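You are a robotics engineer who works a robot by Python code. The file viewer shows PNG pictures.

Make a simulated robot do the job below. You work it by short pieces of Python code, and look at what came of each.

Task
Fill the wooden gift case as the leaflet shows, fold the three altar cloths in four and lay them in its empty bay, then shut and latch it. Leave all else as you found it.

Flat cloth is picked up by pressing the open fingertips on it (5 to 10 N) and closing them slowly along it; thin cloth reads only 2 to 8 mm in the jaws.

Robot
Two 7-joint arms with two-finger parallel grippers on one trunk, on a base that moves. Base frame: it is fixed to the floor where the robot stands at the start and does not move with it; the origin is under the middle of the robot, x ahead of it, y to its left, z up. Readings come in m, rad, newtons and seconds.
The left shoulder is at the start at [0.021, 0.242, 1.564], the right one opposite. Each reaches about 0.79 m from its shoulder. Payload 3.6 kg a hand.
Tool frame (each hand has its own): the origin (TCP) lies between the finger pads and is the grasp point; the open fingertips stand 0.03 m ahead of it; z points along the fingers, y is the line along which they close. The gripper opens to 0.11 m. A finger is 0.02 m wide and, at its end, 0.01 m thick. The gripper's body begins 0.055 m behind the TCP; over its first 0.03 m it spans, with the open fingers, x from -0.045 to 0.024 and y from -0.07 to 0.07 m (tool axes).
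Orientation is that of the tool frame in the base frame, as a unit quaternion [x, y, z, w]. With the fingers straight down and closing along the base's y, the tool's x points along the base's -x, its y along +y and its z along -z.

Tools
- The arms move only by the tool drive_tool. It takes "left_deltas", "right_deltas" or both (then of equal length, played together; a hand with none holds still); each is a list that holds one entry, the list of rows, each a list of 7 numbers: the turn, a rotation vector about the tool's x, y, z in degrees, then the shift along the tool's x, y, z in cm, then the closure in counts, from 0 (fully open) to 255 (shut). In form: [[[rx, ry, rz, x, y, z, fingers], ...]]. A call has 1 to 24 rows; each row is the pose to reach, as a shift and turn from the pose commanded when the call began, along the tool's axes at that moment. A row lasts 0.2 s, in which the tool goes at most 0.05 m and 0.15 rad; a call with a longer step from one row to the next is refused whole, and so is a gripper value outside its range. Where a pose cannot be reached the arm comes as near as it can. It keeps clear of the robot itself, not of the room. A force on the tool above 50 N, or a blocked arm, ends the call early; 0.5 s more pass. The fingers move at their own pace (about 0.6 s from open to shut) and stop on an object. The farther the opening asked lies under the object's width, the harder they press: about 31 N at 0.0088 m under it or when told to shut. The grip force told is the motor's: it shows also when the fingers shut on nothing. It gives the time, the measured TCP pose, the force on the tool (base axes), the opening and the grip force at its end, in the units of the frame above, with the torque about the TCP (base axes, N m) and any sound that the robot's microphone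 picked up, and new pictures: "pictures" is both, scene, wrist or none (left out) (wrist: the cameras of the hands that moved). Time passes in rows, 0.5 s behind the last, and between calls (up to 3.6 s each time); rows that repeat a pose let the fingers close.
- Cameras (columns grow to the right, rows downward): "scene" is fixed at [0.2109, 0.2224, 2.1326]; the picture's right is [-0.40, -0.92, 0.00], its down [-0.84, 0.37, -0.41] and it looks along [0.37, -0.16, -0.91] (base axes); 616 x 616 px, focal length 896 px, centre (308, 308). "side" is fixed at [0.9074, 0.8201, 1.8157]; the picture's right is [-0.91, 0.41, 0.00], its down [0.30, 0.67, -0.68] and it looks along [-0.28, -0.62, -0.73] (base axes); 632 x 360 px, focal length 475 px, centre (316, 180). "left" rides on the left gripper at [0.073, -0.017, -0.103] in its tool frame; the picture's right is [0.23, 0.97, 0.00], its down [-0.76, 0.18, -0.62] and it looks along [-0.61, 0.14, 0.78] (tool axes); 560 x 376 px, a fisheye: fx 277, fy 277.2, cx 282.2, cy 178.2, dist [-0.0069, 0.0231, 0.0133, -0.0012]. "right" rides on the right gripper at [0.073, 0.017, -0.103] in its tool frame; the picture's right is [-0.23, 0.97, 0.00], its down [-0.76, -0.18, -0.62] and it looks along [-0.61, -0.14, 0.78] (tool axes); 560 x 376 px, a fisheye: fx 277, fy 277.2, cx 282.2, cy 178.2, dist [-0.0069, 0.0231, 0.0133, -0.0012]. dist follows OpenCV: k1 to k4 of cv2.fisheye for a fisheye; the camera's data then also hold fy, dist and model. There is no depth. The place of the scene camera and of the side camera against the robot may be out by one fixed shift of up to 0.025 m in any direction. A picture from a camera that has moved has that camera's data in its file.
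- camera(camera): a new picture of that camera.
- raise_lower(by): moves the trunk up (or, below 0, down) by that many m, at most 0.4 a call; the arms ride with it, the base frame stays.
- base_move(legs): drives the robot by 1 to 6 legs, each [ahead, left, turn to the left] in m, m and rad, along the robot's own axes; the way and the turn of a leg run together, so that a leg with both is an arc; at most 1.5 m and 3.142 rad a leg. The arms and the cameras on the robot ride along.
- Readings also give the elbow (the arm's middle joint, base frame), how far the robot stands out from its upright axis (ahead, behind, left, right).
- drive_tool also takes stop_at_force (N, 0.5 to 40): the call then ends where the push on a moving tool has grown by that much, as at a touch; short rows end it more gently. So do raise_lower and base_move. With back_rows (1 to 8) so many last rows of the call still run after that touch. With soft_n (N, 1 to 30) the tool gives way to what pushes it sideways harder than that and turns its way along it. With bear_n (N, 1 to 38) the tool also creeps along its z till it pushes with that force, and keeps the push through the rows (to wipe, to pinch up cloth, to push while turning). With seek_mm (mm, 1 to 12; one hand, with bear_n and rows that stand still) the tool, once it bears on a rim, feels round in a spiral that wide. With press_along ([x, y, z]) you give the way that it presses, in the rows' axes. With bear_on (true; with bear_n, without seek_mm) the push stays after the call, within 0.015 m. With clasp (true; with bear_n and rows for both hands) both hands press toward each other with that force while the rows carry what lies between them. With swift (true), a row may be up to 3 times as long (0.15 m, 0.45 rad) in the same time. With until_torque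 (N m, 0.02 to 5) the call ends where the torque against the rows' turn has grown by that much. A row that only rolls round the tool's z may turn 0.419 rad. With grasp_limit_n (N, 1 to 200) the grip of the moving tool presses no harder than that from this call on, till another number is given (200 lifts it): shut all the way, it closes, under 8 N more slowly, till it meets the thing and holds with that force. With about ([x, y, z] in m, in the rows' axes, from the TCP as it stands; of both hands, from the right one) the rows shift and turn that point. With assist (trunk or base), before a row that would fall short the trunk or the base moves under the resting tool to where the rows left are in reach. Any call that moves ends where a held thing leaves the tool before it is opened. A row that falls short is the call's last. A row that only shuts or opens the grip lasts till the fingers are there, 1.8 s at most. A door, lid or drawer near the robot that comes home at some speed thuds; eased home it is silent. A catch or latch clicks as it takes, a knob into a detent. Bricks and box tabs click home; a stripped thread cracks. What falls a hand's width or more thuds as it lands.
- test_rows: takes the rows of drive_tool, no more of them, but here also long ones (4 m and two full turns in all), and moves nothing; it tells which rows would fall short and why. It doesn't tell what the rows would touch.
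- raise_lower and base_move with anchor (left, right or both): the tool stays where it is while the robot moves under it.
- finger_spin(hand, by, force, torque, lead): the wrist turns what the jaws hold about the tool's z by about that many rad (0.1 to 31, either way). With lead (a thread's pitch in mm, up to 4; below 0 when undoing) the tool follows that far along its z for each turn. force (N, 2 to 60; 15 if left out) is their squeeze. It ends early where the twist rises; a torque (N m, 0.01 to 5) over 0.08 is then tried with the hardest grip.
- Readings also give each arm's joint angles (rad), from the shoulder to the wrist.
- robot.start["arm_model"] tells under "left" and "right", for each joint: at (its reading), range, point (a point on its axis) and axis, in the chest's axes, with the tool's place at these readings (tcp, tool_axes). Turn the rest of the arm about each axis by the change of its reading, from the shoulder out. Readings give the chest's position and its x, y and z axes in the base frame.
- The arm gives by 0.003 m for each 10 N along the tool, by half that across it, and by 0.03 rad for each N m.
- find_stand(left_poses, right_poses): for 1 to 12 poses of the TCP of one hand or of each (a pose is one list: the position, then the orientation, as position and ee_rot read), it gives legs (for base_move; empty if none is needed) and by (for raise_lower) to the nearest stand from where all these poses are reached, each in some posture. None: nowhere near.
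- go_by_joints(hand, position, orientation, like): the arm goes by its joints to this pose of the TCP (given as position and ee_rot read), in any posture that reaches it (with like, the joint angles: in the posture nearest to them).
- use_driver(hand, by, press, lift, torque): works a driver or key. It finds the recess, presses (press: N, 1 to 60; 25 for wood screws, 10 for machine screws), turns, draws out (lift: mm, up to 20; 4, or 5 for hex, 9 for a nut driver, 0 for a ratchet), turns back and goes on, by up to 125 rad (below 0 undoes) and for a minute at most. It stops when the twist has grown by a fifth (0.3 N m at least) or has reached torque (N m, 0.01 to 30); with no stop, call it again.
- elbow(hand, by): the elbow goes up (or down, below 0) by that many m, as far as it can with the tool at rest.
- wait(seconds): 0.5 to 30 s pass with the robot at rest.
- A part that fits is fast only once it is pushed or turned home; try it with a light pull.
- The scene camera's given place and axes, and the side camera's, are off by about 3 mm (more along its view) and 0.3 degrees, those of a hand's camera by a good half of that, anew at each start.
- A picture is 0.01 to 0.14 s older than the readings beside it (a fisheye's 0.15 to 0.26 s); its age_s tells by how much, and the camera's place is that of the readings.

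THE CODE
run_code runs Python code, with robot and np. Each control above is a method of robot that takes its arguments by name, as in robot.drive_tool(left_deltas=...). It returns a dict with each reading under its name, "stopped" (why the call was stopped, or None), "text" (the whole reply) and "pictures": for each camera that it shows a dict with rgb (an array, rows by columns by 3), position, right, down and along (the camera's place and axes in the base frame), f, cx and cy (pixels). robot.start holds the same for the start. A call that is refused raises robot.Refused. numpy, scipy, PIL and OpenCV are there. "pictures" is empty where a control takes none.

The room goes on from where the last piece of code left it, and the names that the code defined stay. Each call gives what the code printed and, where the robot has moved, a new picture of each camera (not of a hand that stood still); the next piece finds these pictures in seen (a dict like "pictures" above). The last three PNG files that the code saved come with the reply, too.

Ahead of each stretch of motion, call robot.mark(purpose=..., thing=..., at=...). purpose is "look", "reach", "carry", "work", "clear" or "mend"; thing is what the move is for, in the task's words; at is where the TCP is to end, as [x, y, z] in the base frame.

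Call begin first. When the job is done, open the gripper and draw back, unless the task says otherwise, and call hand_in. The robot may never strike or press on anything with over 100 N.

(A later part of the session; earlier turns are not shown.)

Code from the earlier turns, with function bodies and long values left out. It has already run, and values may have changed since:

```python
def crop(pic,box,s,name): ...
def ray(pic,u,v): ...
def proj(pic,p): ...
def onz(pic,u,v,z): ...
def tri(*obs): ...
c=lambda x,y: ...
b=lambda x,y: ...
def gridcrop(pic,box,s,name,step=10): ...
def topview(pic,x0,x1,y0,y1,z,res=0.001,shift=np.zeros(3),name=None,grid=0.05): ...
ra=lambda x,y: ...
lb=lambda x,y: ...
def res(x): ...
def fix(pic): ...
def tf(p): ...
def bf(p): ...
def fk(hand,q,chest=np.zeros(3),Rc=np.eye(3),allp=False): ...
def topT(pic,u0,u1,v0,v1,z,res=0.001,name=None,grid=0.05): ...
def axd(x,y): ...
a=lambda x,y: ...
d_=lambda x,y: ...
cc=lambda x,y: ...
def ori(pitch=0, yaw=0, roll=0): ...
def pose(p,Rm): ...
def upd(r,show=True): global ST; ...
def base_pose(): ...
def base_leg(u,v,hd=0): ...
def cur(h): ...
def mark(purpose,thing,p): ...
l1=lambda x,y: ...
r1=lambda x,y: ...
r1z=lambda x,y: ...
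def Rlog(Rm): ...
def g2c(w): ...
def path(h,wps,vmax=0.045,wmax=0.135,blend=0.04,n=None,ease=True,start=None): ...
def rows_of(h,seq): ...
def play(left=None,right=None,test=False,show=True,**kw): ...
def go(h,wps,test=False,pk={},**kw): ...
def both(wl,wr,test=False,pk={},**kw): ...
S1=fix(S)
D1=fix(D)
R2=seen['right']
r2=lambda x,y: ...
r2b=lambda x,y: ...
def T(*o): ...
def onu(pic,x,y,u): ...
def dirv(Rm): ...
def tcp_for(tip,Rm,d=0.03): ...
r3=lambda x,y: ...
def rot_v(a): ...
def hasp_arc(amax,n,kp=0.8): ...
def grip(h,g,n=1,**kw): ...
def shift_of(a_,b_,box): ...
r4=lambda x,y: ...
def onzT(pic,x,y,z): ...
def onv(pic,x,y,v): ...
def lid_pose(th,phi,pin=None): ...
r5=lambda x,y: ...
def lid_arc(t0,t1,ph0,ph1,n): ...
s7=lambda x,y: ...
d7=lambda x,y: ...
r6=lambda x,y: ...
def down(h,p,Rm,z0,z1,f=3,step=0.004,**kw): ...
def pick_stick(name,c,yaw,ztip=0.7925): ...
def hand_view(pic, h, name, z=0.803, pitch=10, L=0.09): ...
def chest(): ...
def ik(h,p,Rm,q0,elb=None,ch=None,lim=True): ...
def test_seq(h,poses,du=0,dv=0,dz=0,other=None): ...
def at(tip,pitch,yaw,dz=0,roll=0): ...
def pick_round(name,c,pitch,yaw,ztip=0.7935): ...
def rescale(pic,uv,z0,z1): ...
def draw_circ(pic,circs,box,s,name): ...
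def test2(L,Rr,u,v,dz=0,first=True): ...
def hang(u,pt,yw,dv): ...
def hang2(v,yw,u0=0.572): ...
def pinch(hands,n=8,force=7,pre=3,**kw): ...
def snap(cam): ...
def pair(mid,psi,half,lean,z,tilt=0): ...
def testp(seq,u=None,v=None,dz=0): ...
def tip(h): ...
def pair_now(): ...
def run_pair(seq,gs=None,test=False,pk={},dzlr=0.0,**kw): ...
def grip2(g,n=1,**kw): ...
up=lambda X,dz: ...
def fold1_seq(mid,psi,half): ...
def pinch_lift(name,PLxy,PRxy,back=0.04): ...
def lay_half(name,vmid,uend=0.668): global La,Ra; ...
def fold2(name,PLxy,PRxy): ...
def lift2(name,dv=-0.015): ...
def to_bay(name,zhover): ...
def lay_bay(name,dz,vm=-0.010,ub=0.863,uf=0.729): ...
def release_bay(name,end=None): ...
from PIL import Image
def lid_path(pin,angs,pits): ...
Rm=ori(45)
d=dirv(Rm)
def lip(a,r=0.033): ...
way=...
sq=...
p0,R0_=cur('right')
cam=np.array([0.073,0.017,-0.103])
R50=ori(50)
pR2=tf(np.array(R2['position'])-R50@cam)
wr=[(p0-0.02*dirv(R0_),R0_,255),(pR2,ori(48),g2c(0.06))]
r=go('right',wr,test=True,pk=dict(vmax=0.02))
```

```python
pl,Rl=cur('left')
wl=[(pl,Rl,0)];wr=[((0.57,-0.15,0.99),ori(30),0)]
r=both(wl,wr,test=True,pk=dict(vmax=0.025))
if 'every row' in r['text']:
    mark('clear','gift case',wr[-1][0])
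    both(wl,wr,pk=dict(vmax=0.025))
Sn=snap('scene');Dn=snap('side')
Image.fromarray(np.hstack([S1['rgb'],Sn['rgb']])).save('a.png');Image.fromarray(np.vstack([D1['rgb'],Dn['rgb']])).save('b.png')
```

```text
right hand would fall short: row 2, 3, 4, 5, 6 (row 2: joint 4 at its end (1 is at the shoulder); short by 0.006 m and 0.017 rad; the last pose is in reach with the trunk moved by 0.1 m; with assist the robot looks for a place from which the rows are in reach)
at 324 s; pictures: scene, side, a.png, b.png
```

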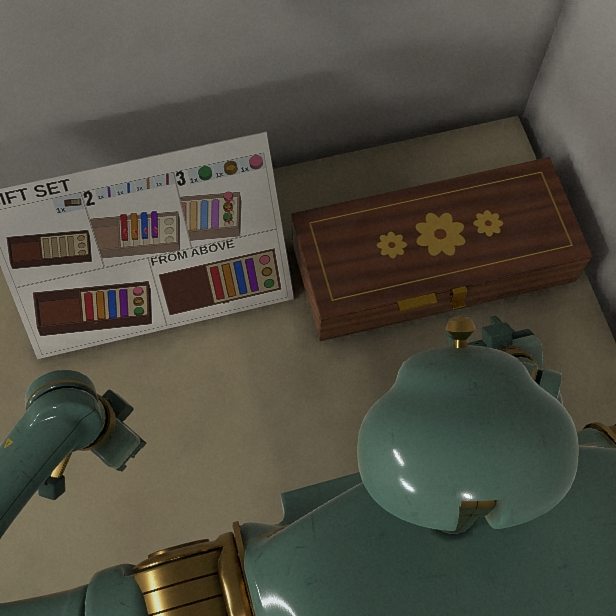

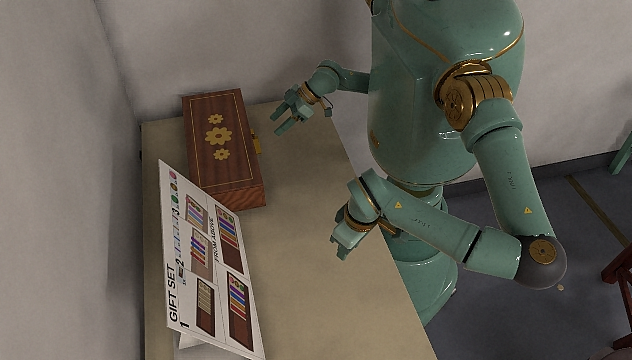

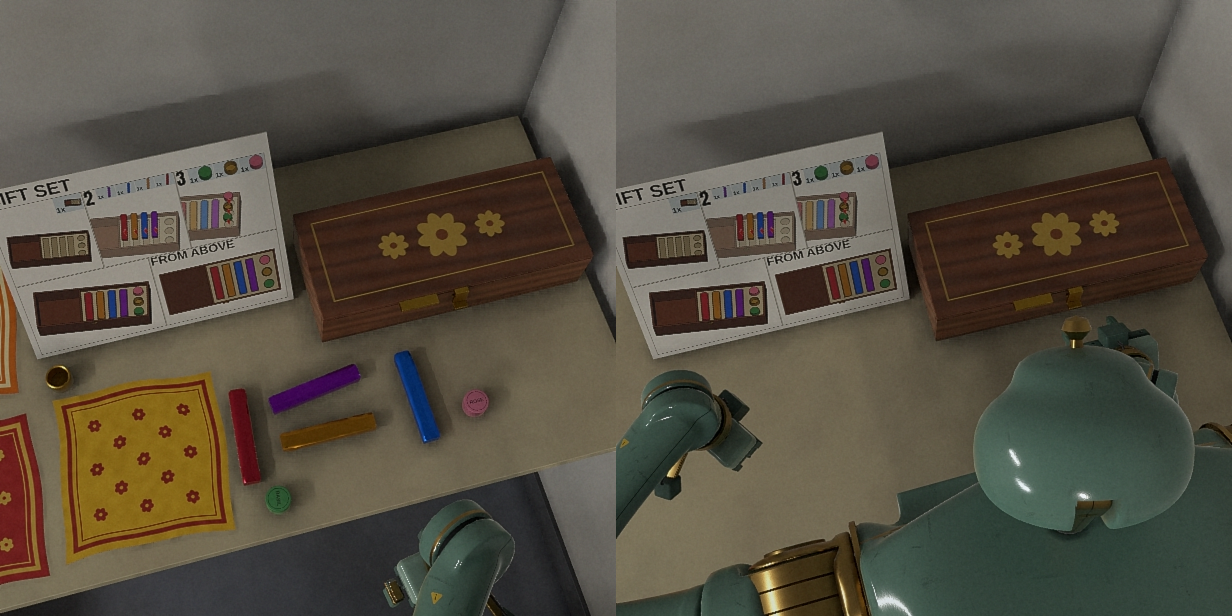

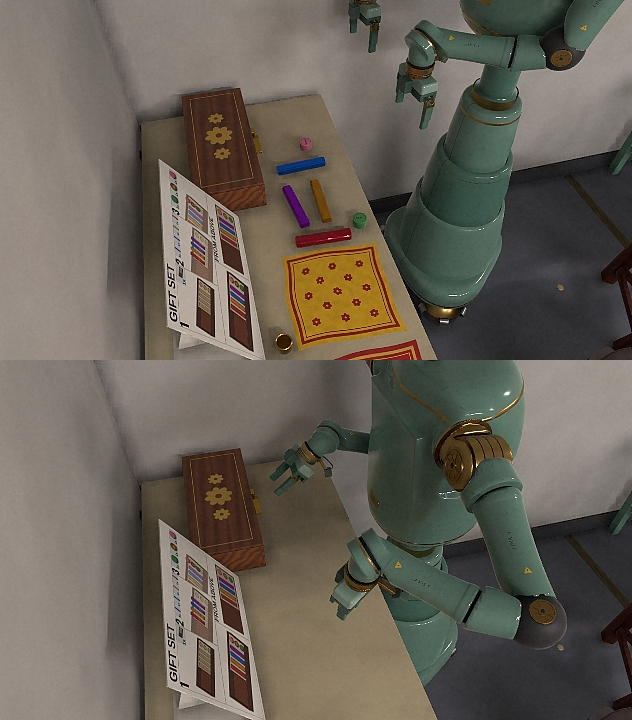

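```python
pl,Rl=cur('left')
for cand in [((0.59,-0.15,0.99),ori(15)),((0.60,-0.15,0.985),ori(10)),((0.615,-0.15,0.99),ori(15))]:
    wl=[(pl,Rl,0)];wr=[(cand[0],cand[1],0)]
    r=both(wl,wr,test=True,pk=dict(vmax=0.025))
    if 'every row' in r['text']:
        mark('clear','gift case',wr[-1][0])
        both(wl,wr,pk=dict(vmax=0.025));break
```

```text
right hand would fall short: row 3, 4, 5, 6 (row 3: joint 4 at its end (1 is at the shoulder); short by 0.017 m and 0.105 rad; another posture of the arm reaches the last pose; with assist the robot looks for a place from which the rows are in reach)
every row is in reach
t 326.1 stopped: stopped in row 7 (right hand): the arm was blocked (forearm on something outside); the commanded pose is now the measured one
  > left joints allow a turn about the tool's z of: [3.491, -2.618]
  > right joints allow a turn about the tool's z of: [0.175, -6.109]
  > the right forearm leant on something, up to 38 N
  > stops so far: 1
  > stopped in row 7 (right hand): the arm was blocked (forearm on something outside); the commanded pose is now the measured one
  left P [0.5586 0.3998 0.9794] dir [ 0.1  -0.14 -0.98] F [-0.3  0.2  0. ] w 0.1096 gf 0.1 elb [0.33 0.62 1.16] q [ 0.21  1.33 -0.31  2.38  1.81 -1.74  0.41]
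  right P [ 0.6002 -0.1446  0.9762] dir [ 0.25 -0.   -0.97] F [-0.6 -0.  -0.5] w 0.1096 gf 0.1 elb [ 0.4  -0.34  1.  ] q [ 0.39  0.64 -0.44  2.43  2.53  2.85  2.73]
at 326 s; pictures: scene, right, left, side
```

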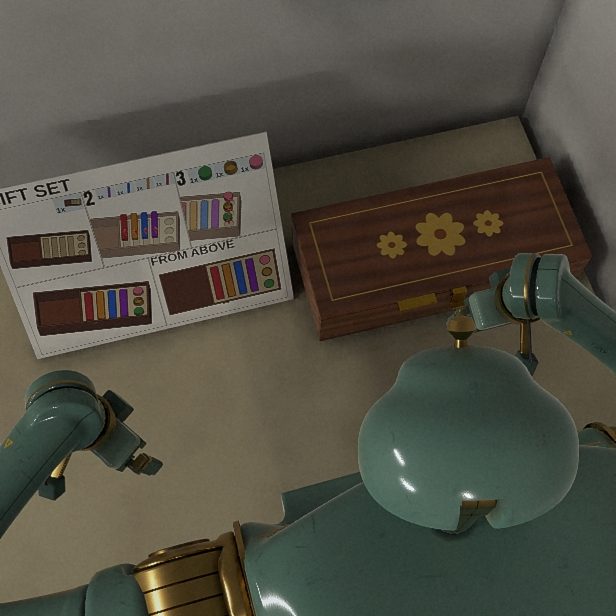

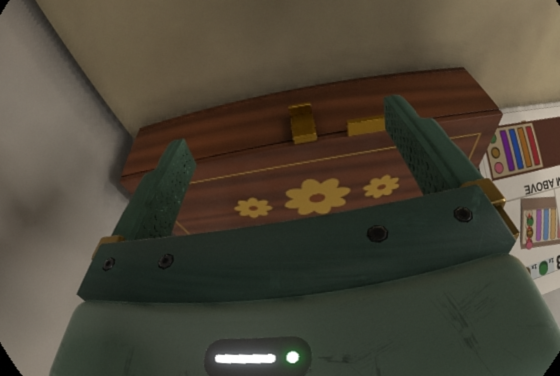

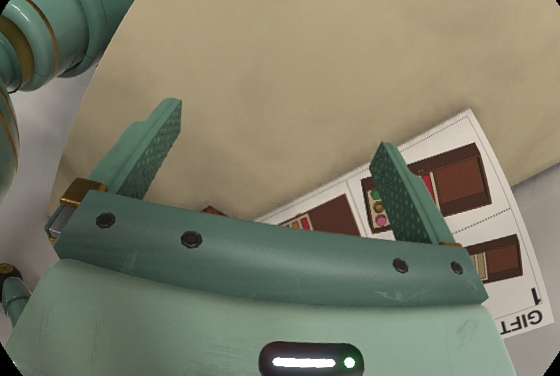

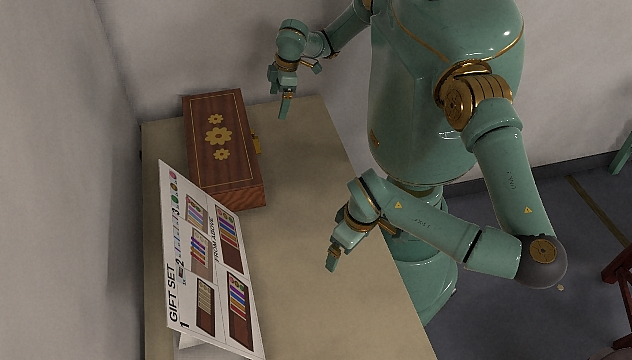

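```python
p0,_=cur('right')
mark('mend','right arm off the wall',p0+[-0.05,0.11,0])
upd(robot.base_move(legs=[[-0.05,0.11,0]]))
print(base_pose())
Sn=snap('scene');Dn=snap('side')
A_=np.hstack([S1['rgb'][100:360,260:616],Sn['rgb'][100:360,260:616]])
Image.fromarray(A_).resize((1424,520),Image.BICUBIC).save('a.png');Image.fromarray(np.vstack([D1['rgb'],Dn['rgb']])).save('b.png')
gridcrop(snap('right'),(100,20,480,230),3,'c.png',20)
```

```text
t 327.9 stopped: None
  > stops so far: 1
  left P [0.5076 0.51   0.9796] dir [ 0.1  -0.14 -0.98] F [-0.1  0.5  0.1] w 0.1096 gf 0.0 elb [0.28 0.73 1.16] q [ 0.21  1.33 -0.31  2.38  1.81 -1.74  0.41]
  right P [ 0.5485 -0.0347  0.9767] dir [ 0.25 -0.   -0.97] F [-0.6  0.5 -0.2] w 0.1096 gf 0.1 elb [ 0.35 -0.23  1.  ] q [ 0.39  0.64 -0.44  2.43  2.54  2.85  2.73]
(np.float64(0.1913520581242513), np.float64(0.18510602327210524), np.float64(0.7610415140114881))
at 328 s; pictures: scene, right, left, side, a.png, b.png, c.png
```

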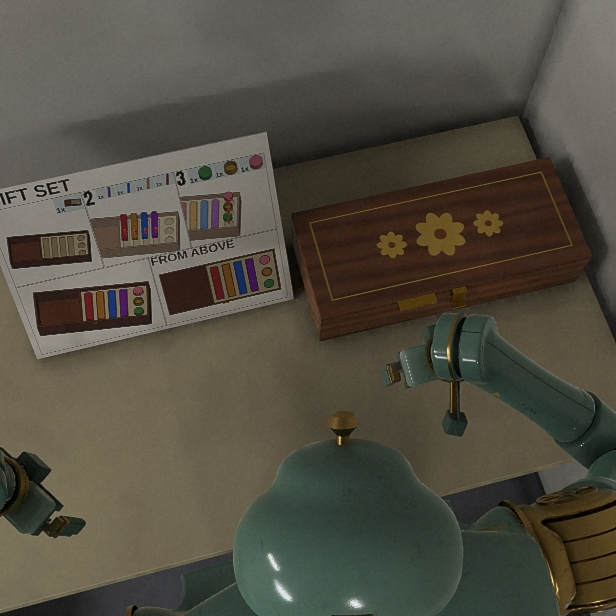

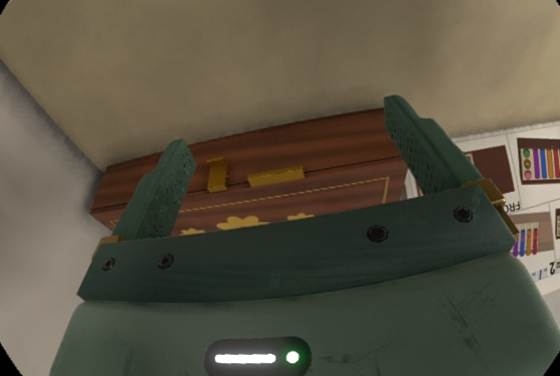

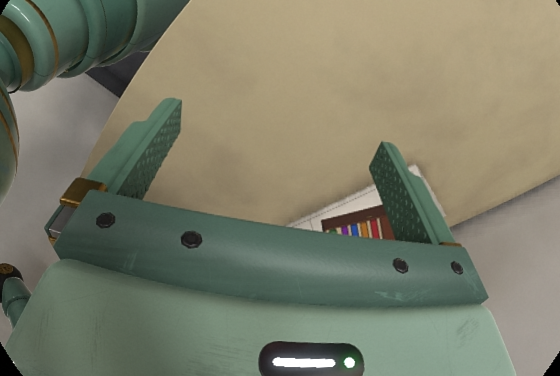

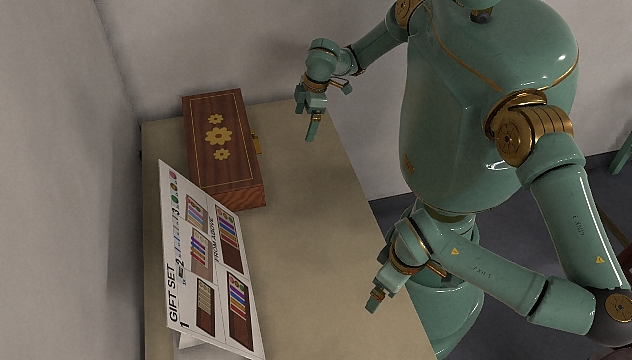

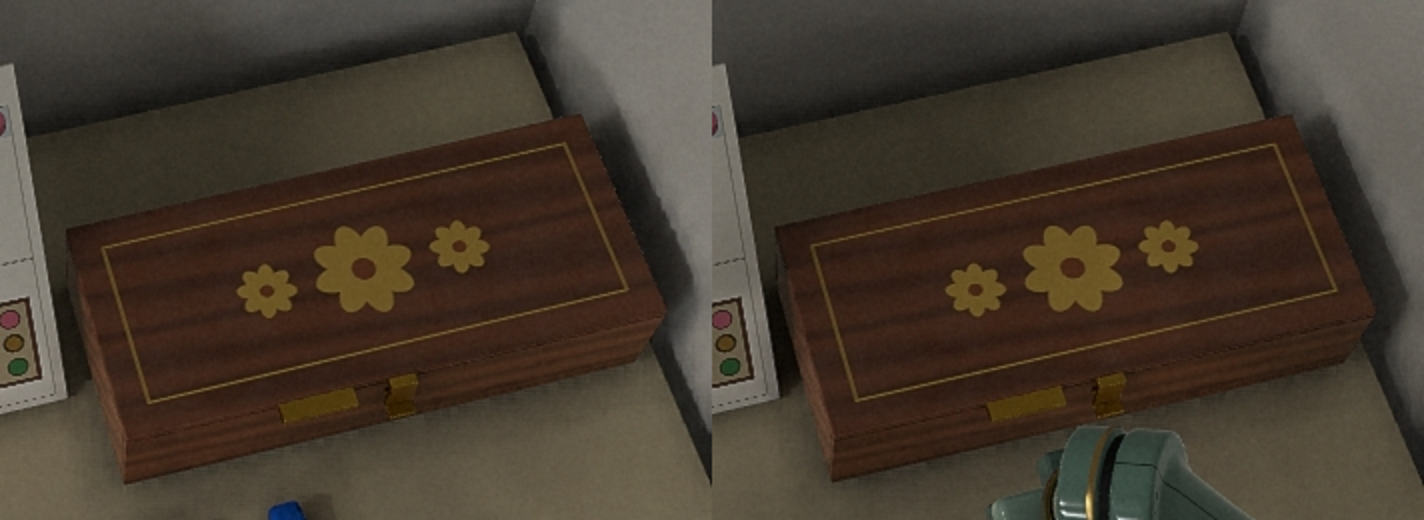

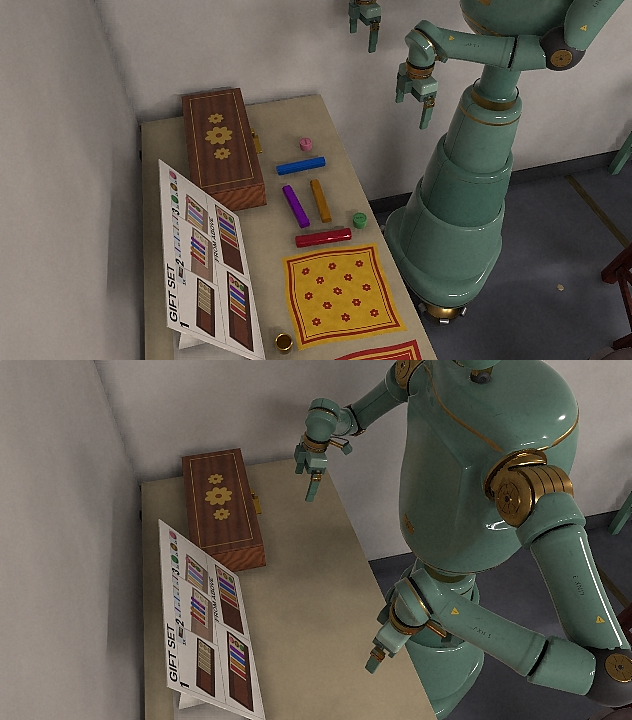

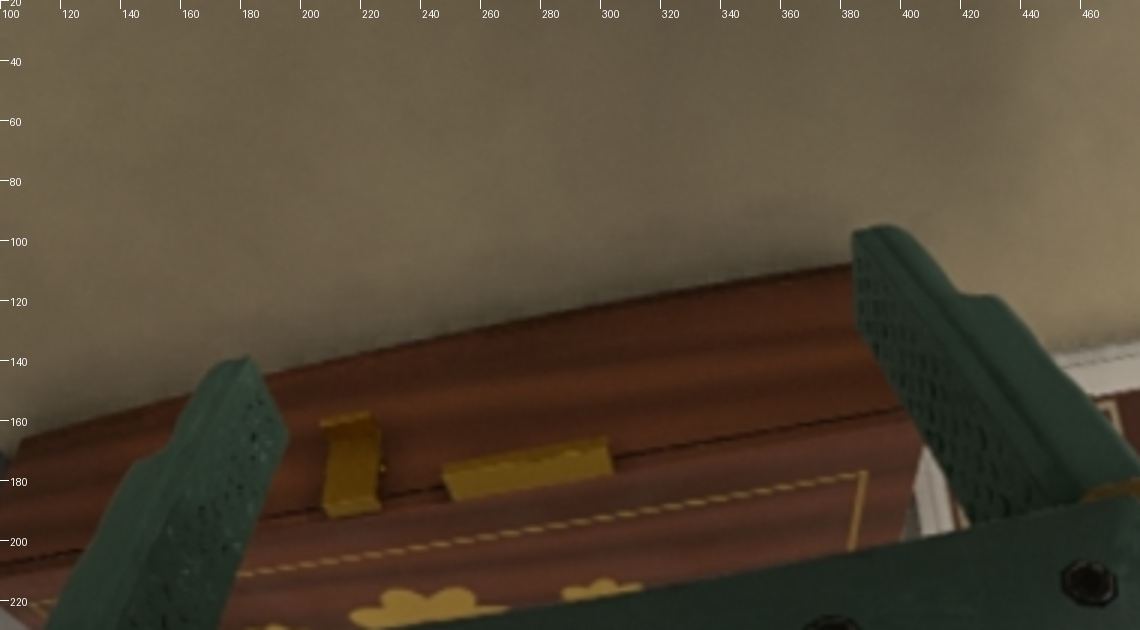

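Request:
hand_in()

```text
Handed in.
```

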